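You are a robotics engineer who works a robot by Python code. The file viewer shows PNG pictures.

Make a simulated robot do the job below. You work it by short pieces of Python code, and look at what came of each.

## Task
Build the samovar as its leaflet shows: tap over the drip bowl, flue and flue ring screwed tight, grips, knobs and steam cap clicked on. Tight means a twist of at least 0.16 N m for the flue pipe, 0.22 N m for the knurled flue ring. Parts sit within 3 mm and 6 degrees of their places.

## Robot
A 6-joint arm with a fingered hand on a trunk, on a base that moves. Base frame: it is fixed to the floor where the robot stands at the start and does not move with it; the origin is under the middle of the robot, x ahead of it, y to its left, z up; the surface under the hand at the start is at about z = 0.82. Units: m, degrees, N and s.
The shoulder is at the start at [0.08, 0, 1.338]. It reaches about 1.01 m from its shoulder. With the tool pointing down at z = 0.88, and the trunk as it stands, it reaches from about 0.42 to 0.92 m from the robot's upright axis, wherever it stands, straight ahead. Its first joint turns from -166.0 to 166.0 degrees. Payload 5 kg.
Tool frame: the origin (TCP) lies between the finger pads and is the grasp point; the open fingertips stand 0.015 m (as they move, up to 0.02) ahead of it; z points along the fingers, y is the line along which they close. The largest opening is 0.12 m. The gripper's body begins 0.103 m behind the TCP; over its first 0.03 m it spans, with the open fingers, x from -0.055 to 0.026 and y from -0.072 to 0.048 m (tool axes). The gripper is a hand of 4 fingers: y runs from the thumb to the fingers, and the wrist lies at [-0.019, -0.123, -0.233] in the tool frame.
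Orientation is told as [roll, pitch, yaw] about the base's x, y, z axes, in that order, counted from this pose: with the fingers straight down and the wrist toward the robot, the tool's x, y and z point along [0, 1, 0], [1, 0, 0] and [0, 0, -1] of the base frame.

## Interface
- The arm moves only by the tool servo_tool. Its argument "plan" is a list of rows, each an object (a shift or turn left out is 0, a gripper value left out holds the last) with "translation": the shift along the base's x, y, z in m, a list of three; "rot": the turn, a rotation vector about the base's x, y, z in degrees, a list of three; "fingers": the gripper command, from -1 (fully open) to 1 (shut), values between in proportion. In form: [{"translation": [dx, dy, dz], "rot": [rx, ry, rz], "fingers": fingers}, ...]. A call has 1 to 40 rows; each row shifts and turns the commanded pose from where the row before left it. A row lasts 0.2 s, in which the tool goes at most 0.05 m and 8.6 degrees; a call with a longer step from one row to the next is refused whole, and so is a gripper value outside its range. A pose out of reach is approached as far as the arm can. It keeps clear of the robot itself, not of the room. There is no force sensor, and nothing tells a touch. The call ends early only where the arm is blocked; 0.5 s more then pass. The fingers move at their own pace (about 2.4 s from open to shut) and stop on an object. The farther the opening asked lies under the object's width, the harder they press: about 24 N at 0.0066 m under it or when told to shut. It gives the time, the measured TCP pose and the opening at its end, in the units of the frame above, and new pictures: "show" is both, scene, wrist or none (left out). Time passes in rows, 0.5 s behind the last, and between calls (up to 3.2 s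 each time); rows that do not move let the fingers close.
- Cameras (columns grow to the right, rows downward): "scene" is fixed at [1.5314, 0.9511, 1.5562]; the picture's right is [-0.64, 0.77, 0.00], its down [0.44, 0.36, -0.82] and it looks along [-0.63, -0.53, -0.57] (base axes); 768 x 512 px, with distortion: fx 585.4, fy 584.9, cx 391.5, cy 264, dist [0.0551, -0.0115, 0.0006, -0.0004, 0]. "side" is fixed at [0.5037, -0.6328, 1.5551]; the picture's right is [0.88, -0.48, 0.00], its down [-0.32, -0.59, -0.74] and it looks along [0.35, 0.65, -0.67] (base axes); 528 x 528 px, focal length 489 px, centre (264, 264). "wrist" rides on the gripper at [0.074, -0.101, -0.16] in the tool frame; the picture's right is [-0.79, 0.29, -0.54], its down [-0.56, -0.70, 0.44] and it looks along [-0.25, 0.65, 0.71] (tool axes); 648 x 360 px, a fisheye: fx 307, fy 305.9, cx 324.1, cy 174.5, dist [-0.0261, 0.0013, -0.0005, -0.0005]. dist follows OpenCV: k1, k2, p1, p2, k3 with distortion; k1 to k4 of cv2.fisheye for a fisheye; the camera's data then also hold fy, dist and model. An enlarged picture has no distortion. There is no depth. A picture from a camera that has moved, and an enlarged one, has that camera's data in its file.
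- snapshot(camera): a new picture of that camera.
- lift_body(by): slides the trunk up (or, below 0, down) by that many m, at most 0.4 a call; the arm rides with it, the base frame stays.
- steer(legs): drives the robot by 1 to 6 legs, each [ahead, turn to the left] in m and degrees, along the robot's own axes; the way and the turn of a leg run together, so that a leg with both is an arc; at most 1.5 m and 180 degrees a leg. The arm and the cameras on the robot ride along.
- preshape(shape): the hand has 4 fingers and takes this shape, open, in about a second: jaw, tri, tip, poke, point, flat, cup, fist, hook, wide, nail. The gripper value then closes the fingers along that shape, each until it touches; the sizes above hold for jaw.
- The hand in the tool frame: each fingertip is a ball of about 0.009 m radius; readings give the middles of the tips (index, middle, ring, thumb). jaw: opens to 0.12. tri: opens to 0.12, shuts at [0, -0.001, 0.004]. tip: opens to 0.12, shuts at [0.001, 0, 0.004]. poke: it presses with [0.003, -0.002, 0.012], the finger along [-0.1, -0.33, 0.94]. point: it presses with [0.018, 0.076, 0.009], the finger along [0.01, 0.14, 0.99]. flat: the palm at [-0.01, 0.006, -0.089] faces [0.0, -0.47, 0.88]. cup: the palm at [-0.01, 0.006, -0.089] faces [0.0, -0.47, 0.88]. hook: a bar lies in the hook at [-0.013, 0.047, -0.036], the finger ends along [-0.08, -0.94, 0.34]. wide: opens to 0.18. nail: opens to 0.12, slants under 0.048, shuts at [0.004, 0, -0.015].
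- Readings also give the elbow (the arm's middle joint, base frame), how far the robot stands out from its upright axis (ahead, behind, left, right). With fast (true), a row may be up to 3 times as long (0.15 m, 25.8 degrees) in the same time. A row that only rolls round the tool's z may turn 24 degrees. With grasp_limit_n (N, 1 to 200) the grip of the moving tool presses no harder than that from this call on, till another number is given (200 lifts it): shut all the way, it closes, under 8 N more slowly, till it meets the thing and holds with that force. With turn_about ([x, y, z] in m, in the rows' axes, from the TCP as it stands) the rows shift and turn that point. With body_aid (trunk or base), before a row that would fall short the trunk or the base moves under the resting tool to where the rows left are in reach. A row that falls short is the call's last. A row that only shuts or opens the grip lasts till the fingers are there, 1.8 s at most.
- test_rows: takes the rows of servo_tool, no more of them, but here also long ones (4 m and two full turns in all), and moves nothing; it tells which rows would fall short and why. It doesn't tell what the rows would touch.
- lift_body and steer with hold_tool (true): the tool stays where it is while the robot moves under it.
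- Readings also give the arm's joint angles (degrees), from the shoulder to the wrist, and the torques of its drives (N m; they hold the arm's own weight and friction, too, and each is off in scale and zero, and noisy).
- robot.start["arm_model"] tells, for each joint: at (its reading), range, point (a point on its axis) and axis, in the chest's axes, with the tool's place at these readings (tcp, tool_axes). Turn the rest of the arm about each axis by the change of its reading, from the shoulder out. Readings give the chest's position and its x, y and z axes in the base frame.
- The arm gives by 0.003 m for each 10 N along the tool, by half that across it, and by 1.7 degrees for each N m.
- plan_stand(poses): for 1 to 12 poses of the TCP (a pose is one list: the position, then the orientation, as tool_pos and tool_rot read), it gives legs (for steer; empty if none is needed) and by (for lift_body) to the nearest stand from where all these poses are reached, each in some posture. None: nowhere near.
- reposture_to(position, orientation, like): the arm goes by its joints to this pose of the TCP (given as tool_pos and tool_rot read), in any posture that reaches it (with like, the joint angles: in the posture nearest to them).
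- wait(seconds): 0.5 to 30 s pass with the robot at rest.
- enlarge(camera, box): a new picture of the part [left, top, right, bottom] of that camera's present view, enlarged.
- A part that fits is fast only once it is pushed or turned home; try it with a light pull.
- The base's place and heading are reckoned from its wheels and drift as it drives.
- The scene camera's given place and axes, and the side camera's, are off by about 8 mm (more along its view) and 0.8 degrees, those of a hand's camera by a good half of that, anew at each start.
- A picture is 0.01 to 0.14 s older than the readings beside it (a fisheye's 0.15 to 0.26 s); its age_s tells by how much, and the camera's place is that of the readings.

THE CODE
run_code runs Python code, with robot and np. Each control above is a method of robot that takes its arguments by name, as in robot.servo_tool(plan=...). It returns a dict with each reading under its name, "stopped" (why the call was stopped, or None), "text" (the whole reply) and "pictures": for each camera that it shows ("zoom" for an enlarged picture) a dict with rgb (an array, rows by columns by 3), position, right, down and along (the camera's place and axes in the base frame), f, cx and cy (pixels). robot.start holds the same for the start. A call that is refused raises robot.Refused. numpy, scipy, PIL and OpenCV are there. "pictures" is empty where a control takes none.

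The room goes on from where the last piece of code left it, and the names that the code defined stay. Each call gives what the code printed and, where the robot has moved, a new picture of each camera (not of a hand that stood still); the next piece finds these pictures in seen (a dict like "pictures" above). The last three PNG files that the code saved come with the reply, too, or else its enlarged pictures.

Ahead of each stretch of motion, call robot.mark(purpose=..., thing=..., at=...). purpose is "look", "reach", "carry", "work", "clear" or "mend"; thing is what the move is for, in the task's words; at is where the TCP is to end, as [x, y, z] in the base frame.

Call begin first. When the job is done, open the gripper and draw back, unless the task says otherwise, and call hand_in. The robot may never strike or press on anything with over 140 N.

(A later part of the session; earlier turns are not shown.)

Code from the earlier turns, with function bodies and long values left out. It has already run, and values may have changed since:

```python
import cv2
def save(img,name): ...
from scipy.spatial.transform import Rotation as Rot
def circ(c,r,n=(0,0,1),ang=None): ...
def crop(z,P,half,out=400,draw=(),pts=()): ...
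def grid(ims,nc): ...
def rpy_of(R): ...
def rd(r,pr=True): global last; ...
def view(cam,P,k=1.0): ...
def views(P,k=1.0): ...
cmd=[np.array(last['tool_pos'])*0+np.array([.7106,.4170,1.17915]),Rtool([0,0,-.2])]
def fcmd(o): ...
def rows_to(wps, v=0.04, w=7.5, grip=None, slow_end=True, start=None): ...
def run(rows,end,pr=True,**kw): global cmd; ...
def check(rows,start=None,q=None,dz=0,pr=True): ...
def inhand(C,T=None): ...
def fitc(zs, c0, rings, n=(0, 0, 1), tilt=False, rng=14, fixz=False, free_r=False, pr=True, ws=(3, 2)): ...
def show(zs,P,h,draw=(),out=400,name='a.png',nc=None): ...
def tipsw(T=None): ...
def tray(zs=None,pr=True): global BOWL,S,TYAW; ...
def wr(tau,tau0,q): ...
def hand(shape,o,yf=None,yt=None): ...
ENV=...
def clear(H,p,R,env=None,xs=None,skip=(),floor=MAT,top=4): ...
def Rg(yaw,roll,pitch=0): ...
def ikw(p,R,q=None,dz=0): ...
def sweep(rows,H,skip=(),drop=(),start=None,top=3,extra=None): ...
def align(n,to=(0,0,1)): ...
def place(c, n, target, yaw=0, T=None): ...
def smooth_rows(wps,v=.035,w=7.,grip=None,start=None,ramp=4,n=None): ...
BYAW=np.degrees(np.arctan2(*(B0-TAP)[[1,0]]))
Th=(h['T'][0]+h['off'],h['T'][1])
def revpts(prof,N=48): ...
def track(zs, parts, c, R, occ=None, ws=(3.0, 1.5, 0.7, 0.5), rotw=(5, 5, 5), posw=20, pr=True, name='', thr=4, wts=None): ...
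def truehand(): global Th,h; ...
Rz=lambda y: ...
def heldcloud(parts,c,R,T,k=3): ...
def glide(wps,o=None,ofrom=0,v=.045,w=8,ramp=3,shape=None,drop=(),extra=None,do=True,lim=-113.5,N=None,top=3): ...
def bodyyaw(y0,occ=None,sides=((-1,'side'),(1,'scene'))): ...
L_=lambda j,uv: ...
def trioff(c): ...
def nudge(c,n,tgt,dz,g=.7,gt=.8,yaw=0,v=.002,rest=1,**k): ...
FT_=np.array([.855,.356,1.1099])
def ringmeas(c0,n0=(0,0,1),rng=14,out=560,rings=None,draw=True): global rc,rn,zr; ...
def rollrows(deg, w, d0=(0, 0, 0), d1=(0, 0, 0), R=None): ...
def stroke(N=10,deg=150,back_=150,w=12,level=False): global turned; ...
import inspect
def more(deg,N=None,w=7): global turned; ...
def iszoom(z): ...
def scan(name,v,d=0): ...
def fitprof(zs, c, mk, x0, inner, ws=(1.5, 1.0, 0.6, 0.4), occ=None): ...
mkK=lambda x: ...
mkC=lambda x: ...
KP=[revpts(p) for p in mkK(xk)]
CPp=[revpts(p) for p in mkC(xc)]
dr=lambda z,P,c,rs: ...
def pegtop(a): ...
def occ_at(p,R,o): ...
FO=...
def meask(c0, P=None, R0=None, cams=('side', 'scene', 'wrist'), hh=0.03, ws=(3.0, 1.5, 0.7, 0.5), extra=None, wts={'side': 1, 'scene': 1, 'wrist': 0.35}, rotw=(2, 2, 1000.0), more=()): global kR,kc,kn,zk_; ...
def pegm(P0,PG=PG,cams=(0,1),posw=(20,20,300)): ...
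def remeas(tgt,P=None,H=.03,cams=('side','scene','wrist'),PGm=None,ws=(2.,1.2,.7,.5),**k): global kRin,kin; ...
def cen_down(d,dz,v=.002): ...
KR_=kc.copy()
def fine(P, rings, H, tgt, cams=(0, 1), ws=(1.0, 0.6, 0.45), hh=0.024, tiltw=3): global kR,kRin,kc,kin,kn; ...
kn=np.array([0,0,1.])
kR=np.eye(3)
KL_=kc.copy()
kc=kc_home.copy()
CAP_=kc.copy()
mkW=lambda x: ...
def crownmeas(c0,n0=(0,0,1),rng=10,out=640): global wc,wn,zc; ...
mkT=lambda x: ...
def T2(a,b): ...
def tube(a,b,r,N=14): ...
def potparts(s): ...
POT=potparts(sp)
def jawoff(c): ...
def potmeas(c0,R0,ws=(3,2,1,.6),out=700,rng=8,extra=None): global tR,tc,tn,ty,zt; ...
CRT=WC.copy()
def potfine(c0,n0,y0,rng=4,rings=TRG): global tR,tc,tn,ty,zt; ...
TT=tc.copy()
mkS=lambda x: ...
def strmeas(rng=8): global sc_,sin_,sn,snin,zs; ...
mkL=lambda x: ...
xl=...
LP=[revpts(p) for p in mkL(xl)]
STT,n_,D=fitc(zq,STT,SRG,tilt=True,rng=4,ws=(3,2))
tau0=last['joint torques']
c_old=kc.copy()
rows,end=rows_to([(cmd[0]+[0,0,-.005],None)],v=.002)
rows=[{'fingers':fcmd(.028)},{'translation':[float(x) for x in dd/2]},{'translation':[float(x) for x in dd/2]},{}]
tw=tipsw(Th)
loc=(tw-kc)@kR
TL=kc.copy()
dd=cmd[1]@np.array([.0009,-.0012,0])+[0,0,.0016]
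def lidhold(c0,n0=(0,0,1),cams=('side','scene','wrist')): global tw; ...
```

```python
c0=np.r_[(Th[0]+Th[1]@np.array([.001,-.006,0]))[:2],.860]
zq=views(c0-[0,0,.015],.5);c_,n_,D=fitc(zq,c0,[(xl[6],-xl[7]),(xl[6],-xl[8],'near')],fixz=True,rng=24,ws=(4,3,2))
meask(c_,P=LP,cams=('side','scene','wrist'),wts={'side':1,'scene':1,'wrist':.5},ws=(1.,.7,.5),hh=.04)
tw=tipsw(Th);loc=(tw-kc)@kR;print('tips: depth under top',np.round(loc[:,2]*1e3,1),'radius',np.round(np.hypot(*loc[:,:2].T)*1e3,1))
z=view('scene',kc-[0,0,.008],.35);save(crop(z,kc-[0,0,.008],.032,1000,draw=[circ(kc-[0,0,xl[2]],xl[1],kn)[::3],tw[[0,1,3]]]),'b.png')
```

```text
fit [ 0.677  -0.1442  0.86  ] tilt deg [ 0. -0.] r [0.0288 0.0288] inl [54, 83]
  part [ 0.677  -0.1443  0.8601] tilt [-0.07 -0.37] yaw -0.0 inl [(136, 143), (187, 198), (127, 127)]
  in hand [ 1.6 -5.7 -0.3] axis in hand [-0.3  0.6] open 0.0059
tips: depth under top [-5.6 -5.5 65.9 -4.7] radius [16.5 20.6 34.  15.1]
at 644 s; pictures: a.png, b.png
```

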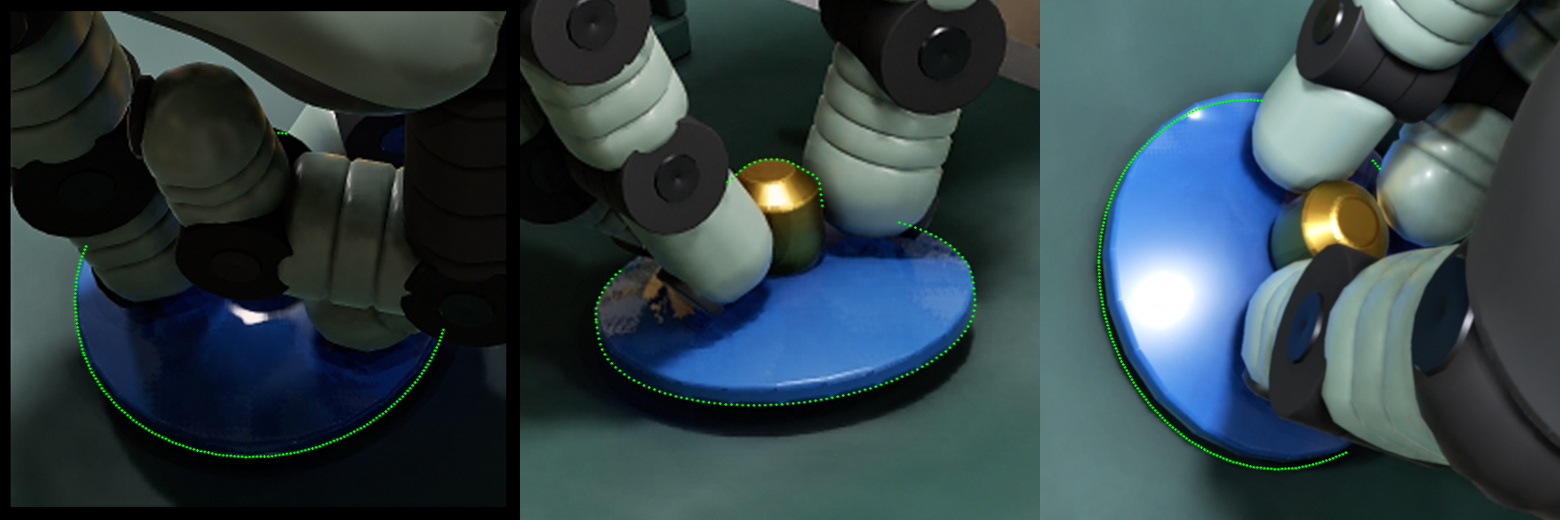

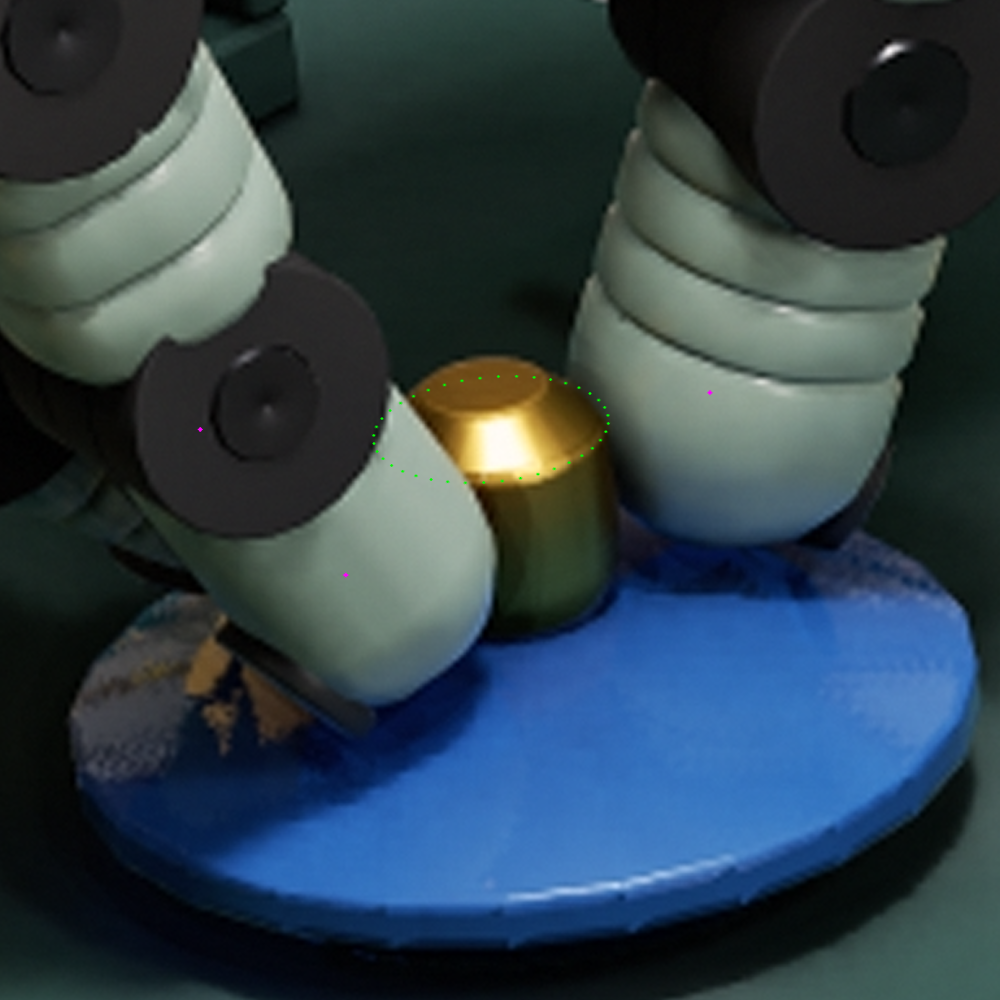

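```python
TL=kc.copy()
A=Rot.from_rotvec(-cmd[1][:,0]*np.radians(2.2)).as_matrix();piv=cmd[0]+cmd[1]@np.array([0,.007,.012])
p2=piv+A@(cmd[0]-piv)+[0,0,.0032]
rows,end=rows_to([(p2,A@cmd[1])],v=.002,w=1.2);run(rows,end,pr=False,grasp_limit_n=2)
run([{'fingers':1.0},{},{}],cmd,pr=False,grasp_limit_n=8);print(last['opening'],last['fingertips'])
def lidhold(c0,n0=(0,0,1),cams=('side','scene','wrist'),rng=24,fixz=False):
    global tw
    zq=views(c0-[0,0,.015],.55);c_,n_,D=fitc(zq,c0,[(xl[6],-xl[7]),(xl[6],-xl[8],'near')],n=n0,tilt=not fixz,fixz=fixz,rng=rng,ws=(4,3,2),pr=False)
    meask(c_,P=LP,R0=align(n_).T,cams=cams,wts={'side':1,'scene':1,'wrist':.5},ws=(1.2,.7,.5),hh=.04)
    tw=tipsw(Th);loc=(tw-kc)@kR;print('tips: depth under top',np.round(loc[:,2]*1e3,1),'radius',np.round(np.hypot(*loc[:,:2].T)*1e3,1),np.round(wr(last['joint torques'],tau0,last['joint angles'])[0],1))
lidhold(TL,fixz=True)
```

```text
meas-cmd mm [ 0.3 -0.6  1.3] deg [-0.09 -0.18 -0.5 ] 
 meas-cmd mm [ 0.5 -0.7  1.5] deg [ 0.01 -0.22 -0.5 ] 
0.0045 [[0.0115, 0.0058, 0.0056], [-0.0107, 0.008, 0.0037], [-0.0338, -0.0062, -0.0751], [-0.0004, -0.0188, 0.0033]]
  part [ 0.6785 -0.1447  0.8605] tilt [ 1.17 -0.19] yaw 0.0 inl [(131, 146), (182, 189), (157, 157)]
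  in hand [ 0.2 -2.5 -0.6] axis in hand [0.4 3.5] open 0.0045
tips: depth under top [-5.5 -3.7 73.9 -4.9] radius [14.3 15.3 35.5 16. ] [-2.7  0.5 -0.  -0.1 -0.4  0.1]
at 646 s; pictures: scene, wrist, side, a.png
```

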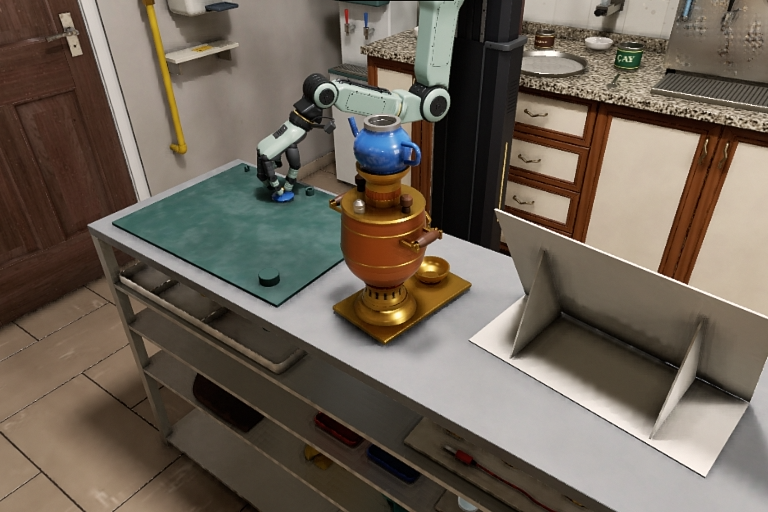

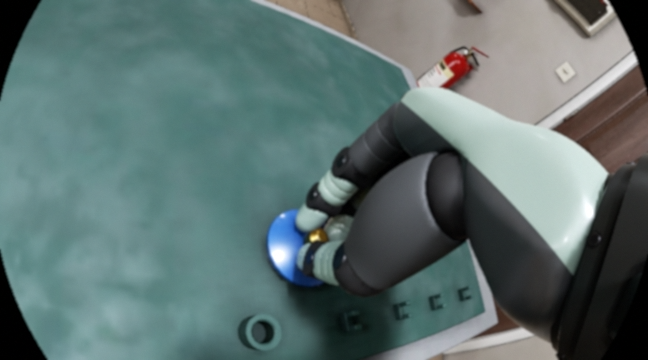

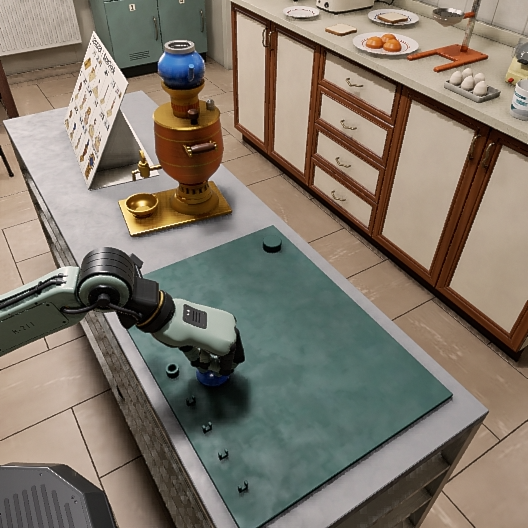

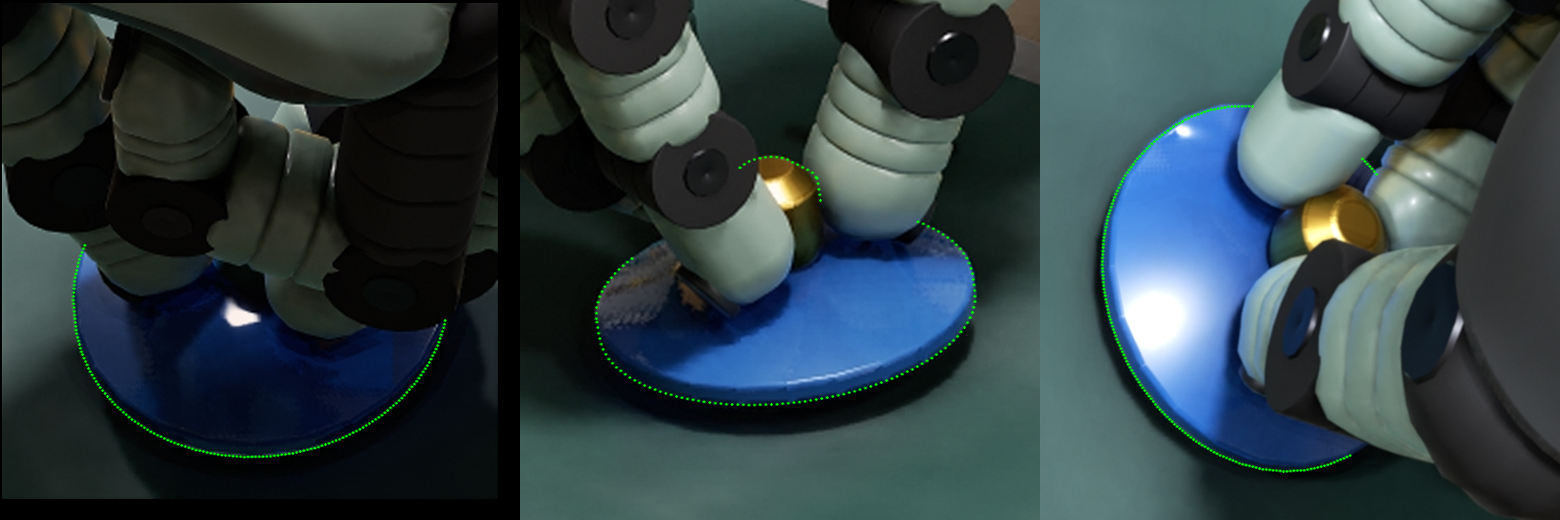

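```python
kin0=inhand(kc,Th);kin=kin0.copy()
robot.mark(purpose='carry',thing='teapot lid',at=[float(x) for x in STT+[0,0,.025]])
rows,end=rows_to([(cmd[0]+[0,0,.02],None)],v=.006);run(rows+[{},{},{}],end,pr=False);print(last['opening'],last['fingertips'])
truehand();lidhold(Th[0]+Th[1]@kin,kn,rng=10);print('shift in hand',np.round((inhand(kc,Th)-kin0)*1e3,2))
```

```text
meas-cmd mm [0.8 0.  2.2] deg [ 0.01 -0.22 -0.5 ] 
0.0038 [[0.0115, 0.0058, 0.0056], [-0.0107, 0.008, 0.0037], [-0.0328, -0.0056, -0.0761], [-0.0003, -0.0166, 0.0031]]
  part [ 0.6798 -0.1446  0.8817] tilt [ 1.77 -0.12] yaw 0.0 inl [(116, 146), (183, 188), (163, 163)]
  in hand [ 0.3 -2.1 -0.7] axis in hand [0.8 4. ] open 0.0038
tips: depth under top [-5.6 -3.8 74.5 -4.8] radius [14.  15.1 35.2 14.2] [-1.2  0.   0.   0.  -0.2  0.1]
shift in hand [ 0.19  0.45 -0.14]
at 648 s; pictures: scene, wrist, side, a.png
```

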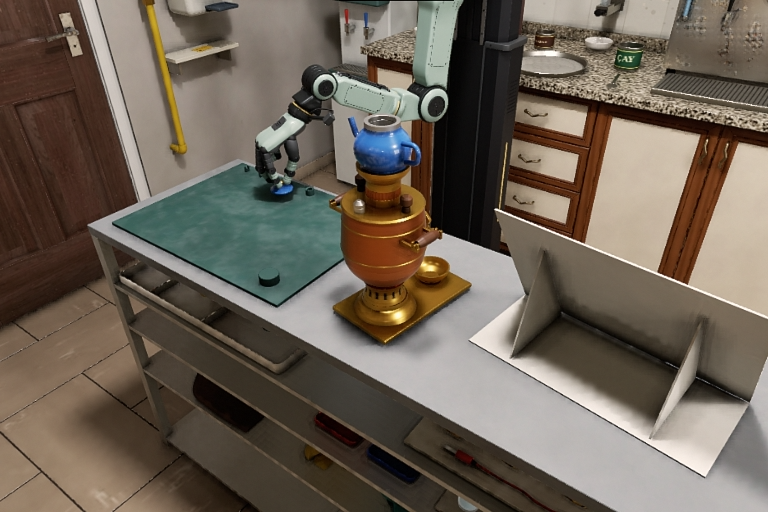

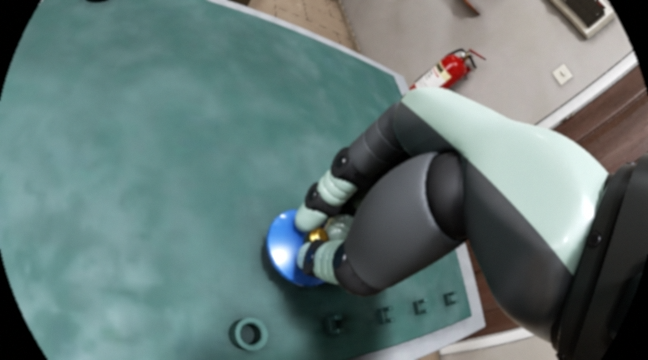

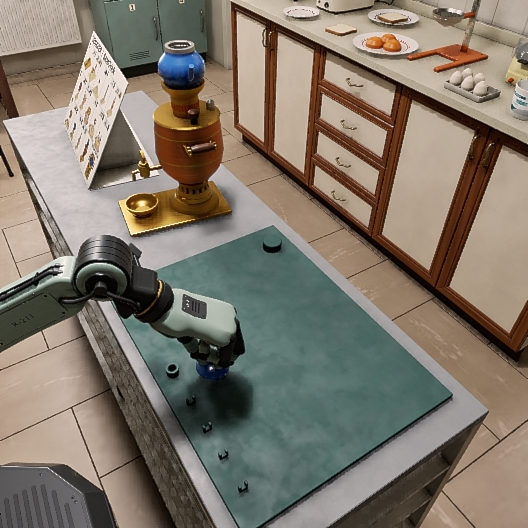

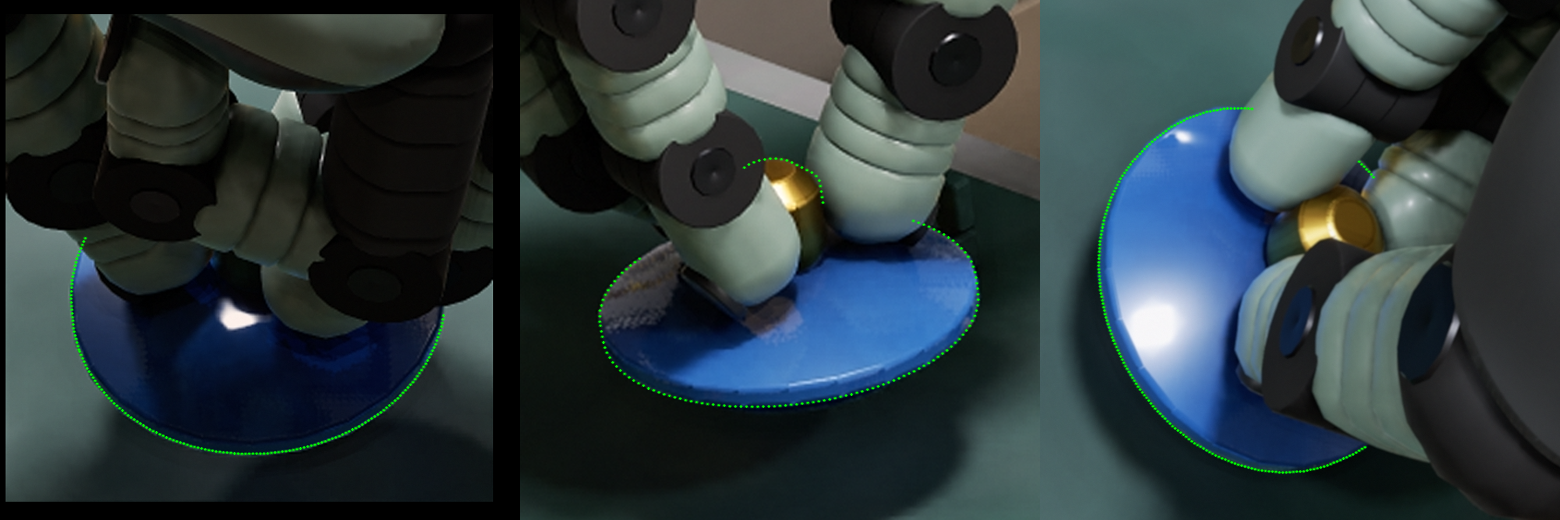

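```python
kin=inhand(kc,Th);kRin=Th[1].T@kR;ENV.pop('tlid',None)
LPh=LP+[revpts([(.022,-.025),(.022,-.0307)])];held=heldcloud(LPh,kc,kR,Th)
p1,R1=place(kc,kn,STT+[0,.001,.0307+.005],yaw=13,T=(Th[0],cmd[1]));print(p1,rpy_of(R1))
A=R1@cmd[1].T;mid=lambda a:Rot.from_rotvec(a*Rot.from_matrix(A).as_rotvec()).as_matrix()@cmd[1]
wps=[(cmd[0]+[.008,.015,.035],cmd[1]),(np.array([.81,.07,1.04]),mid(.7)),(np.array([.895,.225,1.25]),mid(1.2)),(p1+[.008,-.035,.016],R1),(p1+[0,0,.012],R1),(p1,R1)]
rows,end=glide(wps,v=.036,ramp=5,extra=held,do=False,top=5);Q=check(rows,pr=False);print(Q[:,5].round(),Q[:,3].round())
```

```text
[0.8564 0.3557 1.2497] [  0.6402  -3.8506 -12.0338]
26 rows; qmin [ -36.   -0.   79.  -30. -108.    8.] qmax [ 17.  61. 119.  -5. -77.  31.] step 4.0 err 0.0 OK
 sweep [(5.0, 'strainerT', 'held', 25), (12.9, 'teapotT', 'held', 25), (18.9, 'pot', 'held', 19), (20.6, 'floor', 'held', 0), (33.7, 'hold0', 'held', 0)]
[ -77.  -79.  -82.  -85.  -88.  -90.  -92.  -94.  -96.  -97.  -99. -101. -103. -105. -106. -107. -107. -107. -107. -108. -108. -108. -108. -107. -107. -107.] [116. 117. 119. 119. 119. 119. 118. 116. 114. 112. 110. 109. 107. 105. 102.  99.  95.  91.  88.  86.  84.  81.  80.  79.  79.  79.]
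at 648 s; pictures: none, as the robot has not moved
```

```python
glide(wps,v=.036,ramp=5,extra=held)
def lidtop(rng=16):
    global kc,kn,kR,kin,kRin,zq
    truehand();c0=Th[0]+Th[1]@kin;zq=views(c0-[0,0,.022],.75)
    kc,kn,D=fitc(zq,c0,[(xl[6],-xl[7]),(xl[6],-xl[8],'near')],n=Th[1]@kRin[:,2],tilt=True,rng=rng,ws=(4,3,2));kR=align(kn).T;kin=inhand(kc,Th);kRin=Th[1].T@kR
    print('  in hand',np.round(kin*1e3,1),'plug bottom - strainer top',np.round((kc-kn*.0307-STT)*1e3,1),last['opening'],last['joint torques'])
    show(zq,kc-[0,0,.025],.045,draw=[np.vstack(D),circ(STT,.0232,np.array([0,0,1.]))[::3],circ(kc-kn*.0307,.022,kn)[::3],circ(kc,xl[0],kn)[::6]],out=700)
lidtop()
```

```text
26 rows; qmin [ -36.   -0.   79.  -30. -108.    8.] qmax [ 17.  61. 119.  -5. -77.  31.] step 4.0 err 0.0 OK
 sweep [(5.0, 'strainerT', 'held', 25), (12.9, 'teapotT', 'held', 25), (18.9, 'pot', 'held', 19)]
 meas-cmd mm [0.  0.7 0.4] deg [ 0.19  0.11 -0.26] 
 open 0.0045 [[0.0112, 0.0063, 0.0044], [-0.0121, 0.0072, 0.0035], [-0.0333, -0.005, -0.0775], [0.0002, -0.0189, 0.0041]]
 fit [0.8531 0.3562 1.25  ] tilt deg [-0.58  1.61] r [0.0288 0.0288] inl [85, 98]
  in hand [-0.9 -3.1 -0.1] plug bottom - strainer top [-0.9 -0.2  4.8] 0.0045 [-0.07, 40.04, 1.11, 7.13, -0.71, 1.25, 0.19]
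at 653 s; pictures: scene, wrist, side, a.png
```

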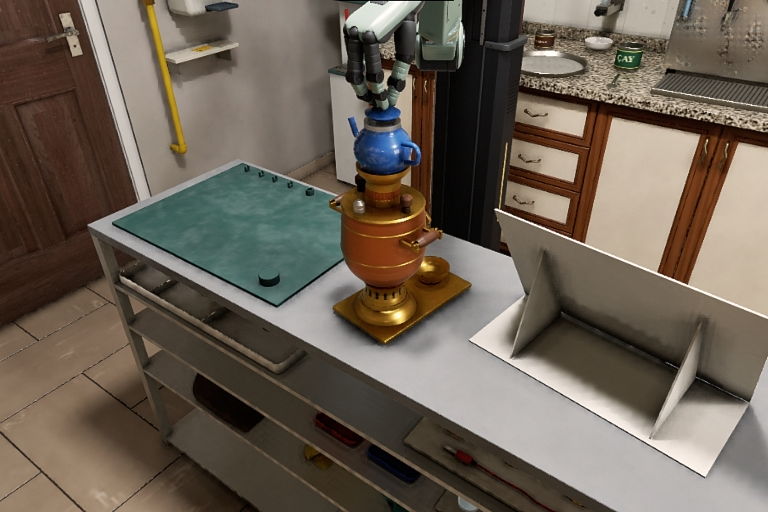

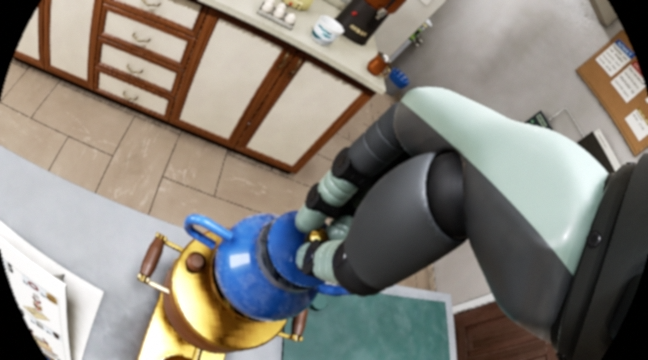

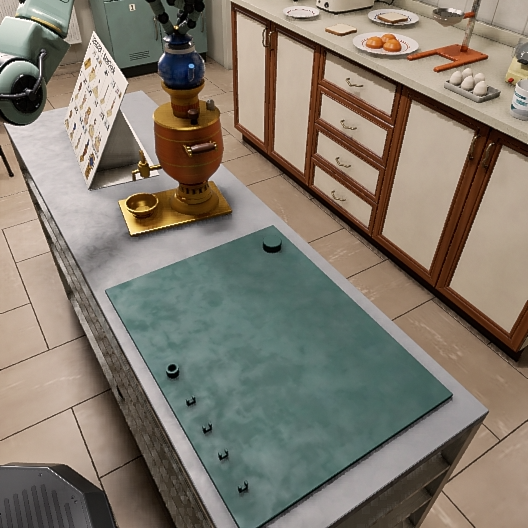

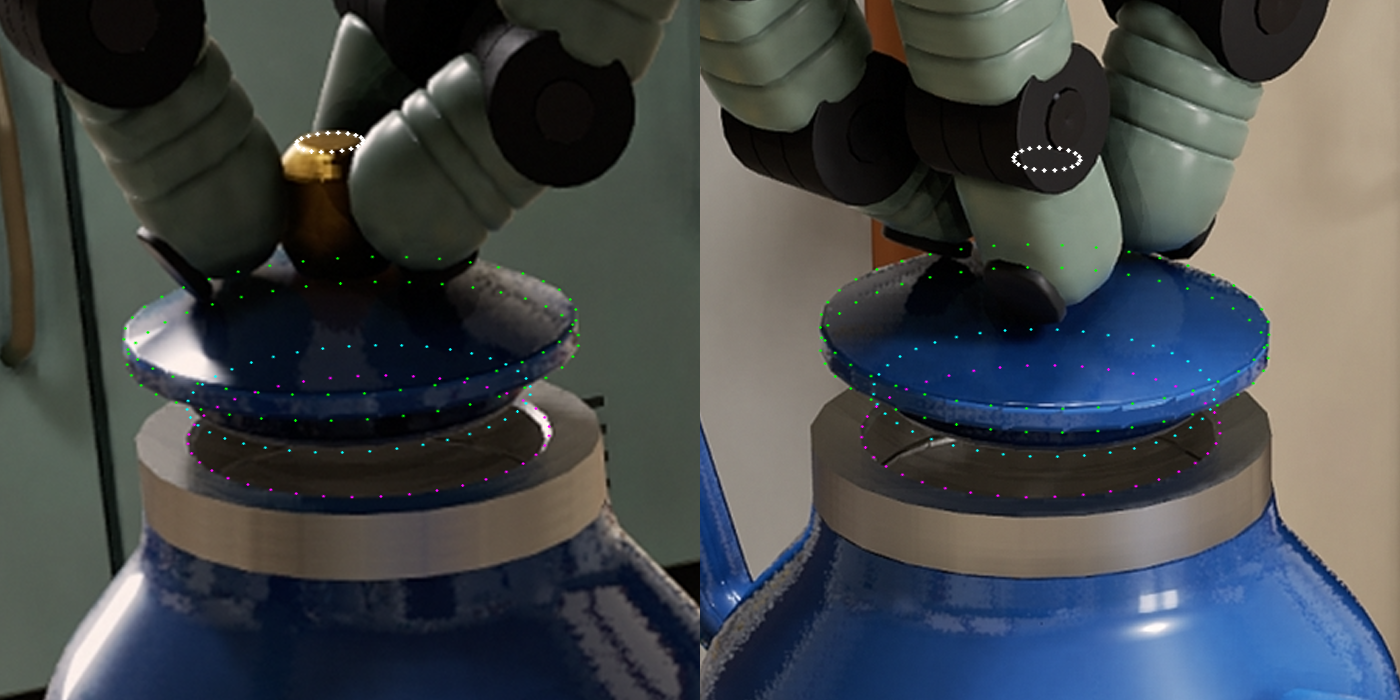

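```python
tau0=last['joint torques']
A=Rot.from_rotvec(.8*Rot.from_matrix(align(kn)).as_rotvec()).as_matrix();c=kc-kn*.0307;p2=c+[.0006,.0001,-.002]+A@(cmd[0]-c)
rows,end=rows_to([(p2,A@cmd[1]),(p2-[0,0,.0062],None)],v=.0025,w=1.5);run(rows+[{}],end,pr=False)
lidtop(8);print(np.round(wr(last['joint torques'],tau0,last['joint angles'])[0],1))
```

```text
meas-cmd mm [-0.7  0.1  1.8] deg [ 0.33  0.16 -0.18] 
 fit [0.8531 0.3553 1.2432] tilt deg [0.2  0.05] r [0.0288 0.0288] inl [99, 113]
  in hand [-0.6 -3.3 -0.2] plug bottom - strainer top [-1.4 -0.2 -2. ] 0.004 [-0.79, 38.94, 0.47, 6.89, -0.8, 0.75, -0.01]
[-2.3 -0.3 -0.8 -0.3 -0.2 -0. ]
at 654 s; pictures: scene, wrist, side, a.png
```

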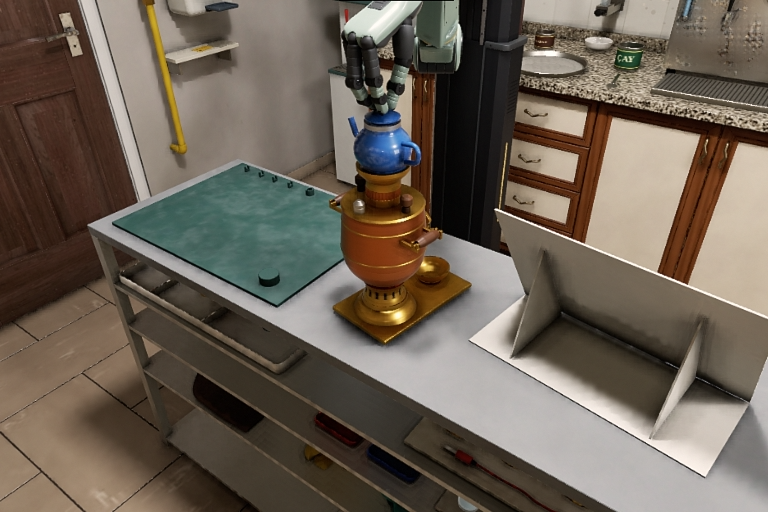

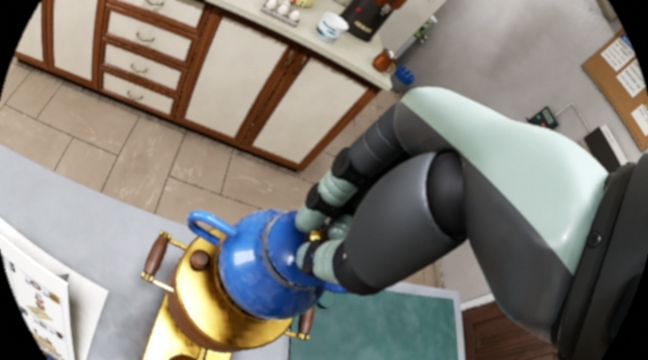

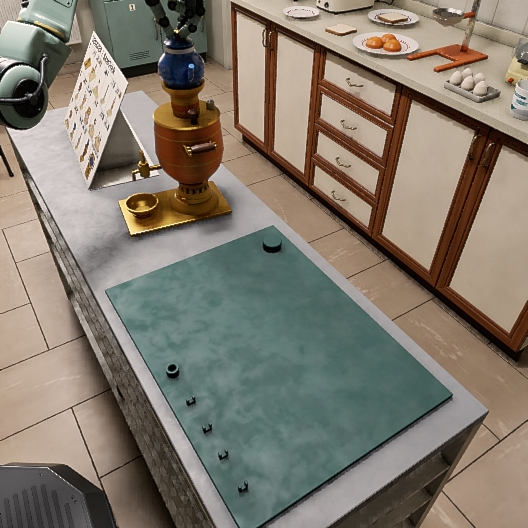

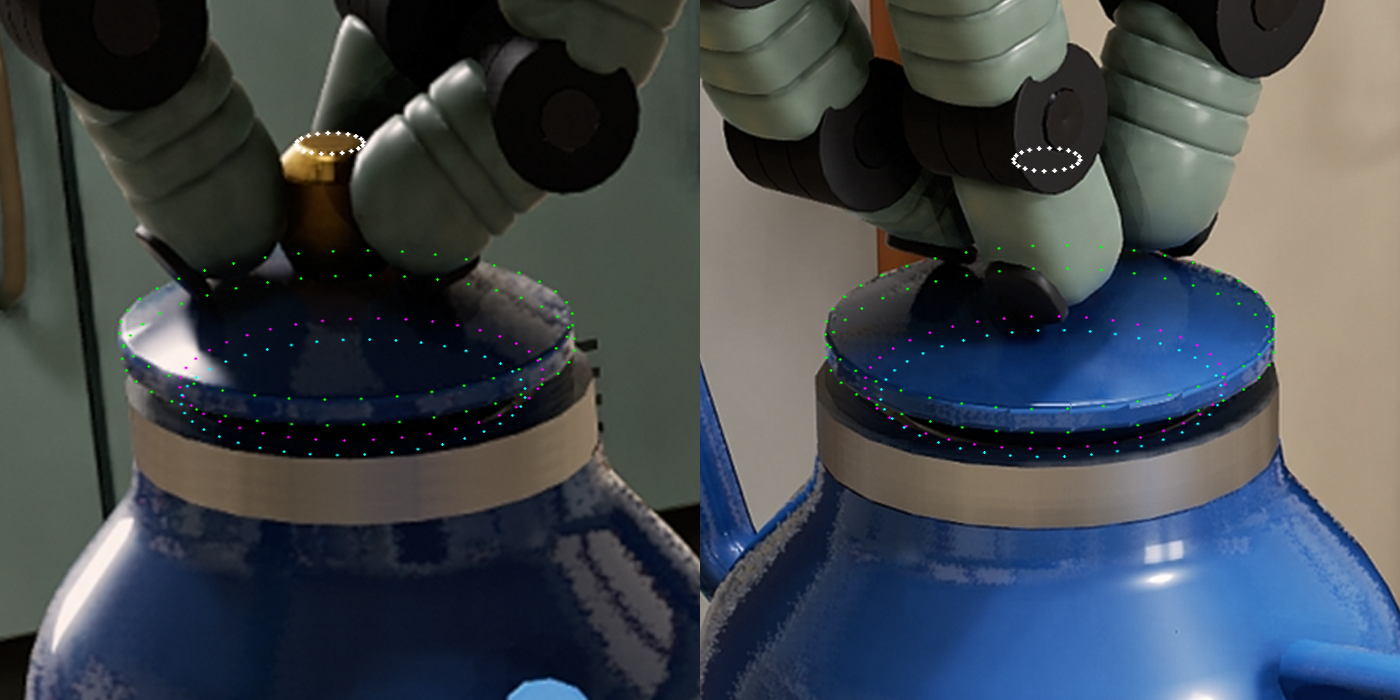

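```python
rows,end=rows_to([(cmd[0]+[.0017,.0003,0],None),(cmd[0]+[.0017,.0003,-.0075],None)],v=.002);run(rows+[{}],end,pr=False)
lidtop(8);print(np.round(wr(last['joint torques'],tau0,last['joint angles'])[0],1),'rim underside - strainer top',round((kc[2]-xl[8]-STT[2])*1e3,2))
```

```text
meas-cmd mm [1.1 0.8 5.4] deg [ 0.56 -0.2  -0.06] 
 fit [0.8556 0.3552 1.2391] tilt deg [ 0.08 -0.3 ] r [0.0288 0.0288] inl [111, 104]
  in hand [-2.7 -3.  -0.2] plug bottom - strainer top [ 1.1 -0.1 -6.1] 0.004 [-0.15, 33.93, 1.1, 5.32, -0.6, 0.49, -0.02]
[-0.9 -0.7 -7.4 -0.1 -0.5  0.1] rim underside - strainer top -0.22
at 656 s; pictures: scene, wrist, side, a.png
```

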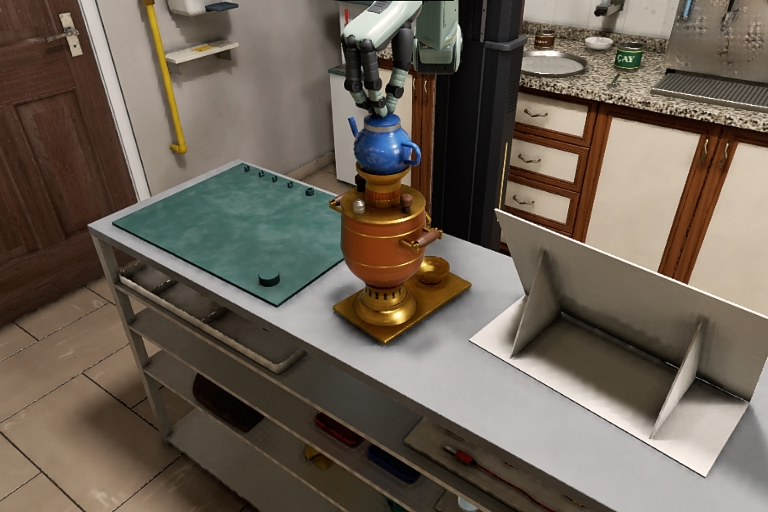

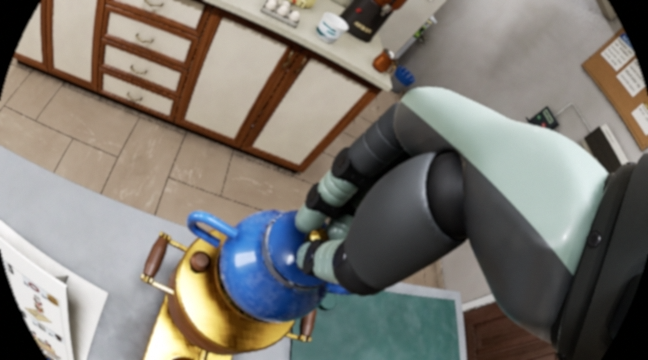

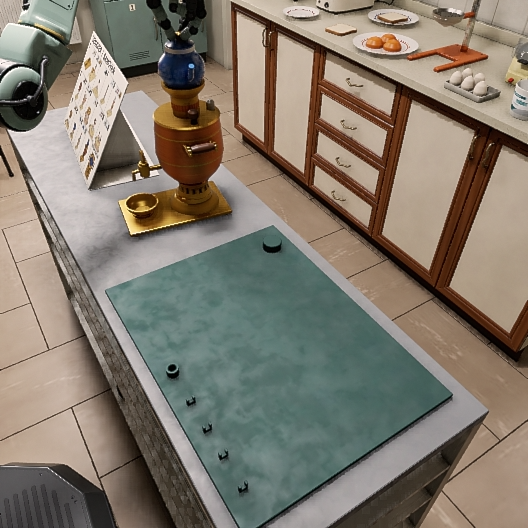

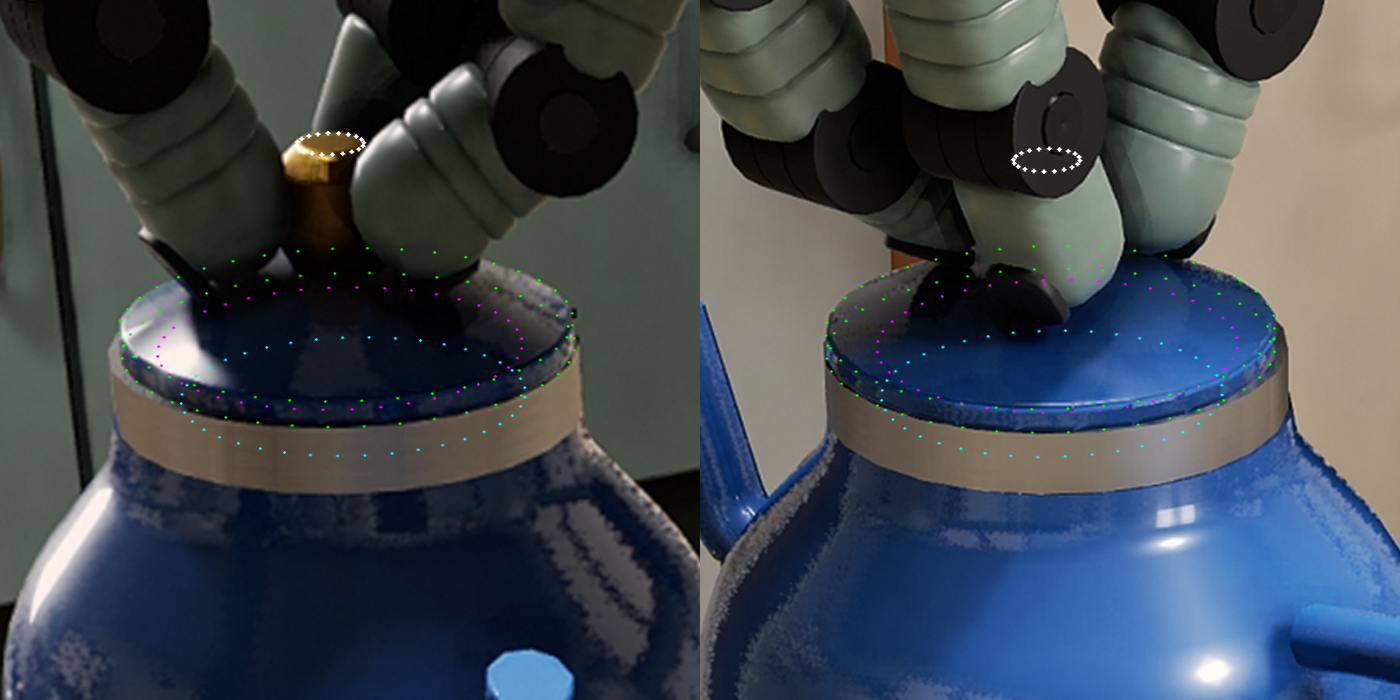

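```python
TLT=kc.copy();ENV['tlidT']=('tlid',TLT-[0,0,.0307])
for p in([.80,.30,1.31],[.78,.25,1.28],[.76,.22,1.24],[.73,.25,1.22],[.72,.2,1.15],[.70,.25,1.15]):
    for roll in (0,15):
        R=Rg(-8,roll);q,e=ikw(np.array(p),R);print(p,roll,q.round(),round(e,4),clear(hand('tri',.06),np.array(p),R,top=1))
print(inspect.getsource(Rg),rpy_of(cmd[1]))
```

```text
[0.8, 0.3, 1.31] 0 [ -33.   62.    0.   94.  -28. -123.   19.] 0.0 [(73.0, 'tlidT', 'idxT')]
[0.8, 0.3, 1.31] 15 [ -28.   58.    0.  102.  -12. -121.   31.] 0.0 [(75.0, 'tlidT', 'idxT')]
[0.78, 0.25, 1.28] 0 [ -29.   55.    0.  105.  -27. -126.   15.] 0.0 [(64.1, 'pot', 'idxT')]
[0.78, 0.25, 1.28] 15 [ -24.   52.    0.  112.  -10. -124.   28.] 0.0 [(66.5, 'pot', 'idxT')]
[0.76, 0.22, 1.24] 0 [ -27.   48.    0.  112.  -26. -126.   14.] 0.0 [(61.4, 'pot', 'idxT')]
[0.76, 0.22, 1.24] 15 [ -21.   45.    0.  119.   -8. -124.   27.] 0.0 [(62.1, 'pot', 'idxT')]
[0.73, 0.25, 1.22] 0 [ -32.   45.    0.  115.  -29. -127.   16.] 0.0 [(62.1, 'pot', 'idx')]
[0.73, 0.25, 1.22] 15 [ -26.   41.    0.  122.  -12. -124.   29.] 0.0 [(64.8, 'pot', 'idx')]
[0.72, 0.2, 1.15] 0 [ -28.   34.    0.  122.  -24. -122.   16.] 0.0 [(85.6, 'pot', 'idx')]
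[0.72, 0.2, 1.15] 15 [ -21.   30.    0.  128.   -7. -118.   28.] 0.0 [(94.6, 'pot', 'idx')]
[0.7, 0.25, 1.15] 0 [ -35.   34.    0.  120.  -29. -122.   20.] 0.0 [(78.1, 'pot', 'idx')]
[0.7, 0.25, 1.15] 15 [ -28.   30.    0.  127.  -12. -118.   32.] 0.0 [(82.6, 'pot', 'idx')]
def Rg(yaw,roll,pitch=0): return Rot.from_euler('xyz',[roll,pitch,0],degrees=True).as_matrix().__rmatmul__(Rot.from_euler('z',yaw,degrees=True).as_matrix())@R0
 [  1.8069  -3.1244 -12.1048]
at 656 s; pictures: none, as the robot has not moved
```

```python
pe_=np.array([.745,.305,1.28]);Re=Rg(-10,2,-22)
st=[cmd[0]+[0,0,.0042],cmd[1]]
wps=[(st[0]+[0,0,.032],cmd[1]),(np.array([.81,.335,1.288]),Rg(-11,2,-12)),(pe_,Re)]
rows,end=smooth_rows(wps,v=.022,w=6,ramp=3,start=st);Q=check(rows,start=st);sweep(rows,hand('tri',.04),start=st,top=4);print(Q[:,5].round())
assert Q[:,5].min()>-112
robot.mark(purpose='clear',thing='teapot lid',at=[float(x) for x in pe_])
run([{'translation':[0,0,.0042]},{'fingers':fcmd(.04)},{'fingers':fcmd(.04)}],st,pr=False);print(last['opening'],last['fingertips']);assert last['opening']>.034
for r in rows[3:]: r['fingers']=-1.0
run(rows,end,pr=False);print(last['opening'],last['tool_pos'])
zf=views(np.r_[FT_[:2]-[.03,0],1.04],2.9);save(grid([z['rgb'] if z['cam']=='side' else cv2.resize(z['rgb'],(792,528))[:,132:660] for z in zf],2),'f.png')
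```

```text
11 rows; qmin [ -44.   44.   79.  -45. -110.   18.] qmax [ -35.   62.  117.  -28. -106.   32.] step 7.0 err 0.0 OK
 sweep [(6.9, 'tlidT', 'thT', 0), (11.9, 'strainerT', 'thT', 0), (19.8, 'teapotT', 'thT', 0), (50.8, 'pot', 'thT', 0)]
[-106. -107. -108. -109. -110. -110. -110. -109. -109. -108. -108.]
 meas-cmd mm [0.8 0.3 1.3] deg [ 0.24  0.18 -0.19] 
0.0414 [[0.011, 0.0292, 0.0039], [-0.0116, 0.0284, 0.0034], [-0.0322, -0.0085, -0.0658], [-0.0002, -0.0312, 0.0025]]
 meas-cmd mm [ 1.8 -0.8  0. ] deg [ 0.16 -0.13 -0.22] 
0.113 [0.7468, 0.3042, 1.28]
at 661 s; pictures: scene, wrist, side, f.png
```

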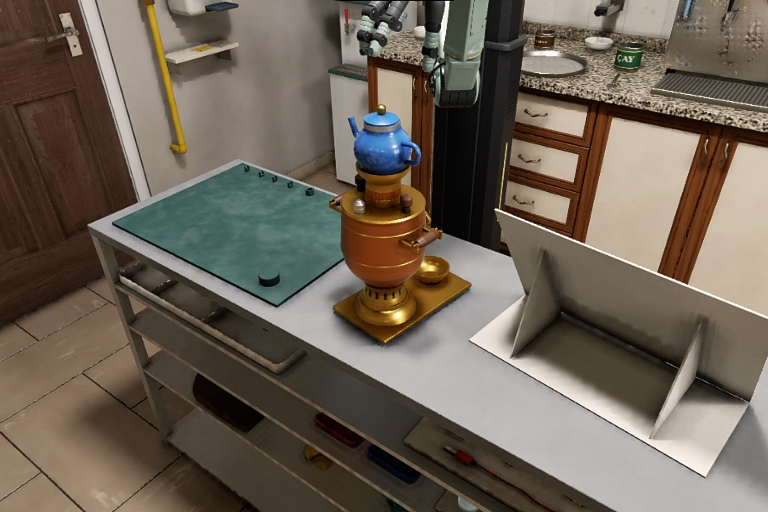

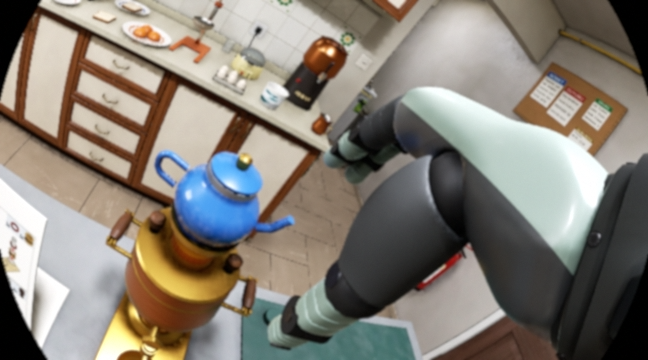

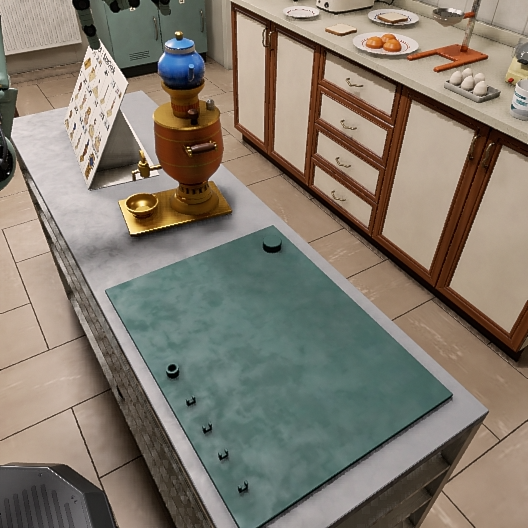

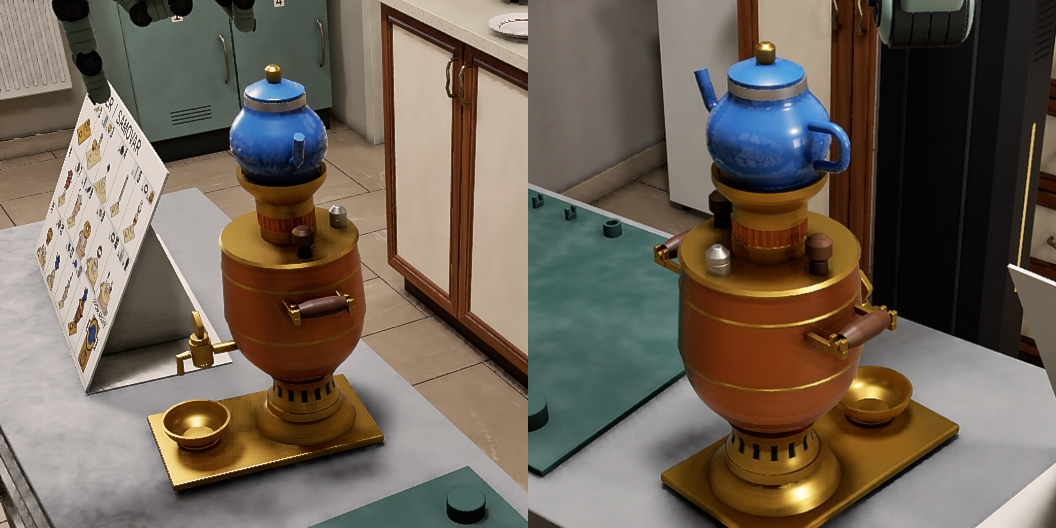

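```python
up=np.array([0,0,1.]);ax=FT_[:2]
def rep(nm,c,n=None,zexp=None): print(f'== {nm}: off axis mm',np.round((c[:2]-ax)*1e3,1),'z',round(c[2],4),'' if zexp is None else f'(expected {zexp})','' if n is None else np.round(np.degrees(n[:2]),1))
zq=views(TLT-[0,0,.022],.75);c,n,D=fitc(zq,TLT,[(xl[0],0),(xl[1],-xl[2],'near'),(xl[6],-xl[7]),(xl[6],-xl[8],'near')],tilt=True,rng=6,pr=False);rep('teapot lid',c,n,1.2393)
c,n,D=fitc(zq,STT,[(.0299,0,'near'),(.0299,-.008,'near')],tilt=True,rng=3,pr=False);rep('strainer',c,n,1.2145)
zt=views(TT-[0,0,.035],1.5);c,R=track(zt,POT[1:],TT,Rz(84),np.array([np.r_[TT+[0,0,.008],.03]]),ws=(2,1,.6),name='pot');rep('teapot',c,R[:,2],1.2064)
zc=views(CRT-[0,0,.018],1.1);c,n,D=fitc(zc,CRT,[(.0459,0,'near'),(.0459,-.0072,'near'),(.030,-.04,'near')],tilt=True,rng=3,pr=False);rep('crown',c,n,1.1395)
for nm,P,c0,cams in(('knob right',KP,KR_,(0,1)),('knob left',KP,KL_,(1,)),('steam cap',CPp,CAP_,(0,1))):
    zz=views(c0-[0,0,.012],.5);c,R=track([zz[i] for i in cams],P,c0,np.eye(3),FO,ws=(1,.6),rotw=(20,20,1e3),posw=200,pr=False);print('==',nm,'moved mm',np.round((c-c0)*1e3,2))
bodyyaw(BYAW);tray()
ims=[]
for P,hh in((np.array([.742,.366,.95]),.06),(np.array([.72,.368,.86]),.06),(np.array([.846,.25,1.03]),.06),(np.array([.864,.46,1.03]),.06),(np.array([.855,.356,.89]),.07),(np.array([.855,.356,1.11]),.08)):
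    ims+=[crop(z,P,hh,380) for z in views(P,1.2)]
save(grid(ims,4),'g.png')
```

```text
== teapot lid: off axis mm [ 0.2 -1.3] z 1.2393 (expected 1.2393) [-0.1 -0.1]
== strainer: off axis mm [-0.1 -0.7] z 1.2146 (expected 1.2145) [-0.2 -0. ]
  pot [0.8535 0.3558 1.2073] tilt [-1.59 -0.56] yaw 84.56 inl [(100, 198), (258, 399)]
== teapot: off axis mm [-1.5 -0.2] z 1.2073 (expected 1.2064) [-1.6 -0.6]
== crown: off axis mm [-0.5  0. ] z 1.1397 (expected 1.1395) [0. 0.]
== knob right moved mm [ 0.13 -0.02  0.  ]
== knob left moved mm [ 0.26 -0.16  0.02]
== steam cap moved mm [-0.07 -0.08  0.02]
 body yaw from forks [np.float64(-4.65), np.float64(-4.75)]
 tray shift mm [0.1 0. ] turn 0.0 dist 131.2
at 675 s; pictures: g.png
```

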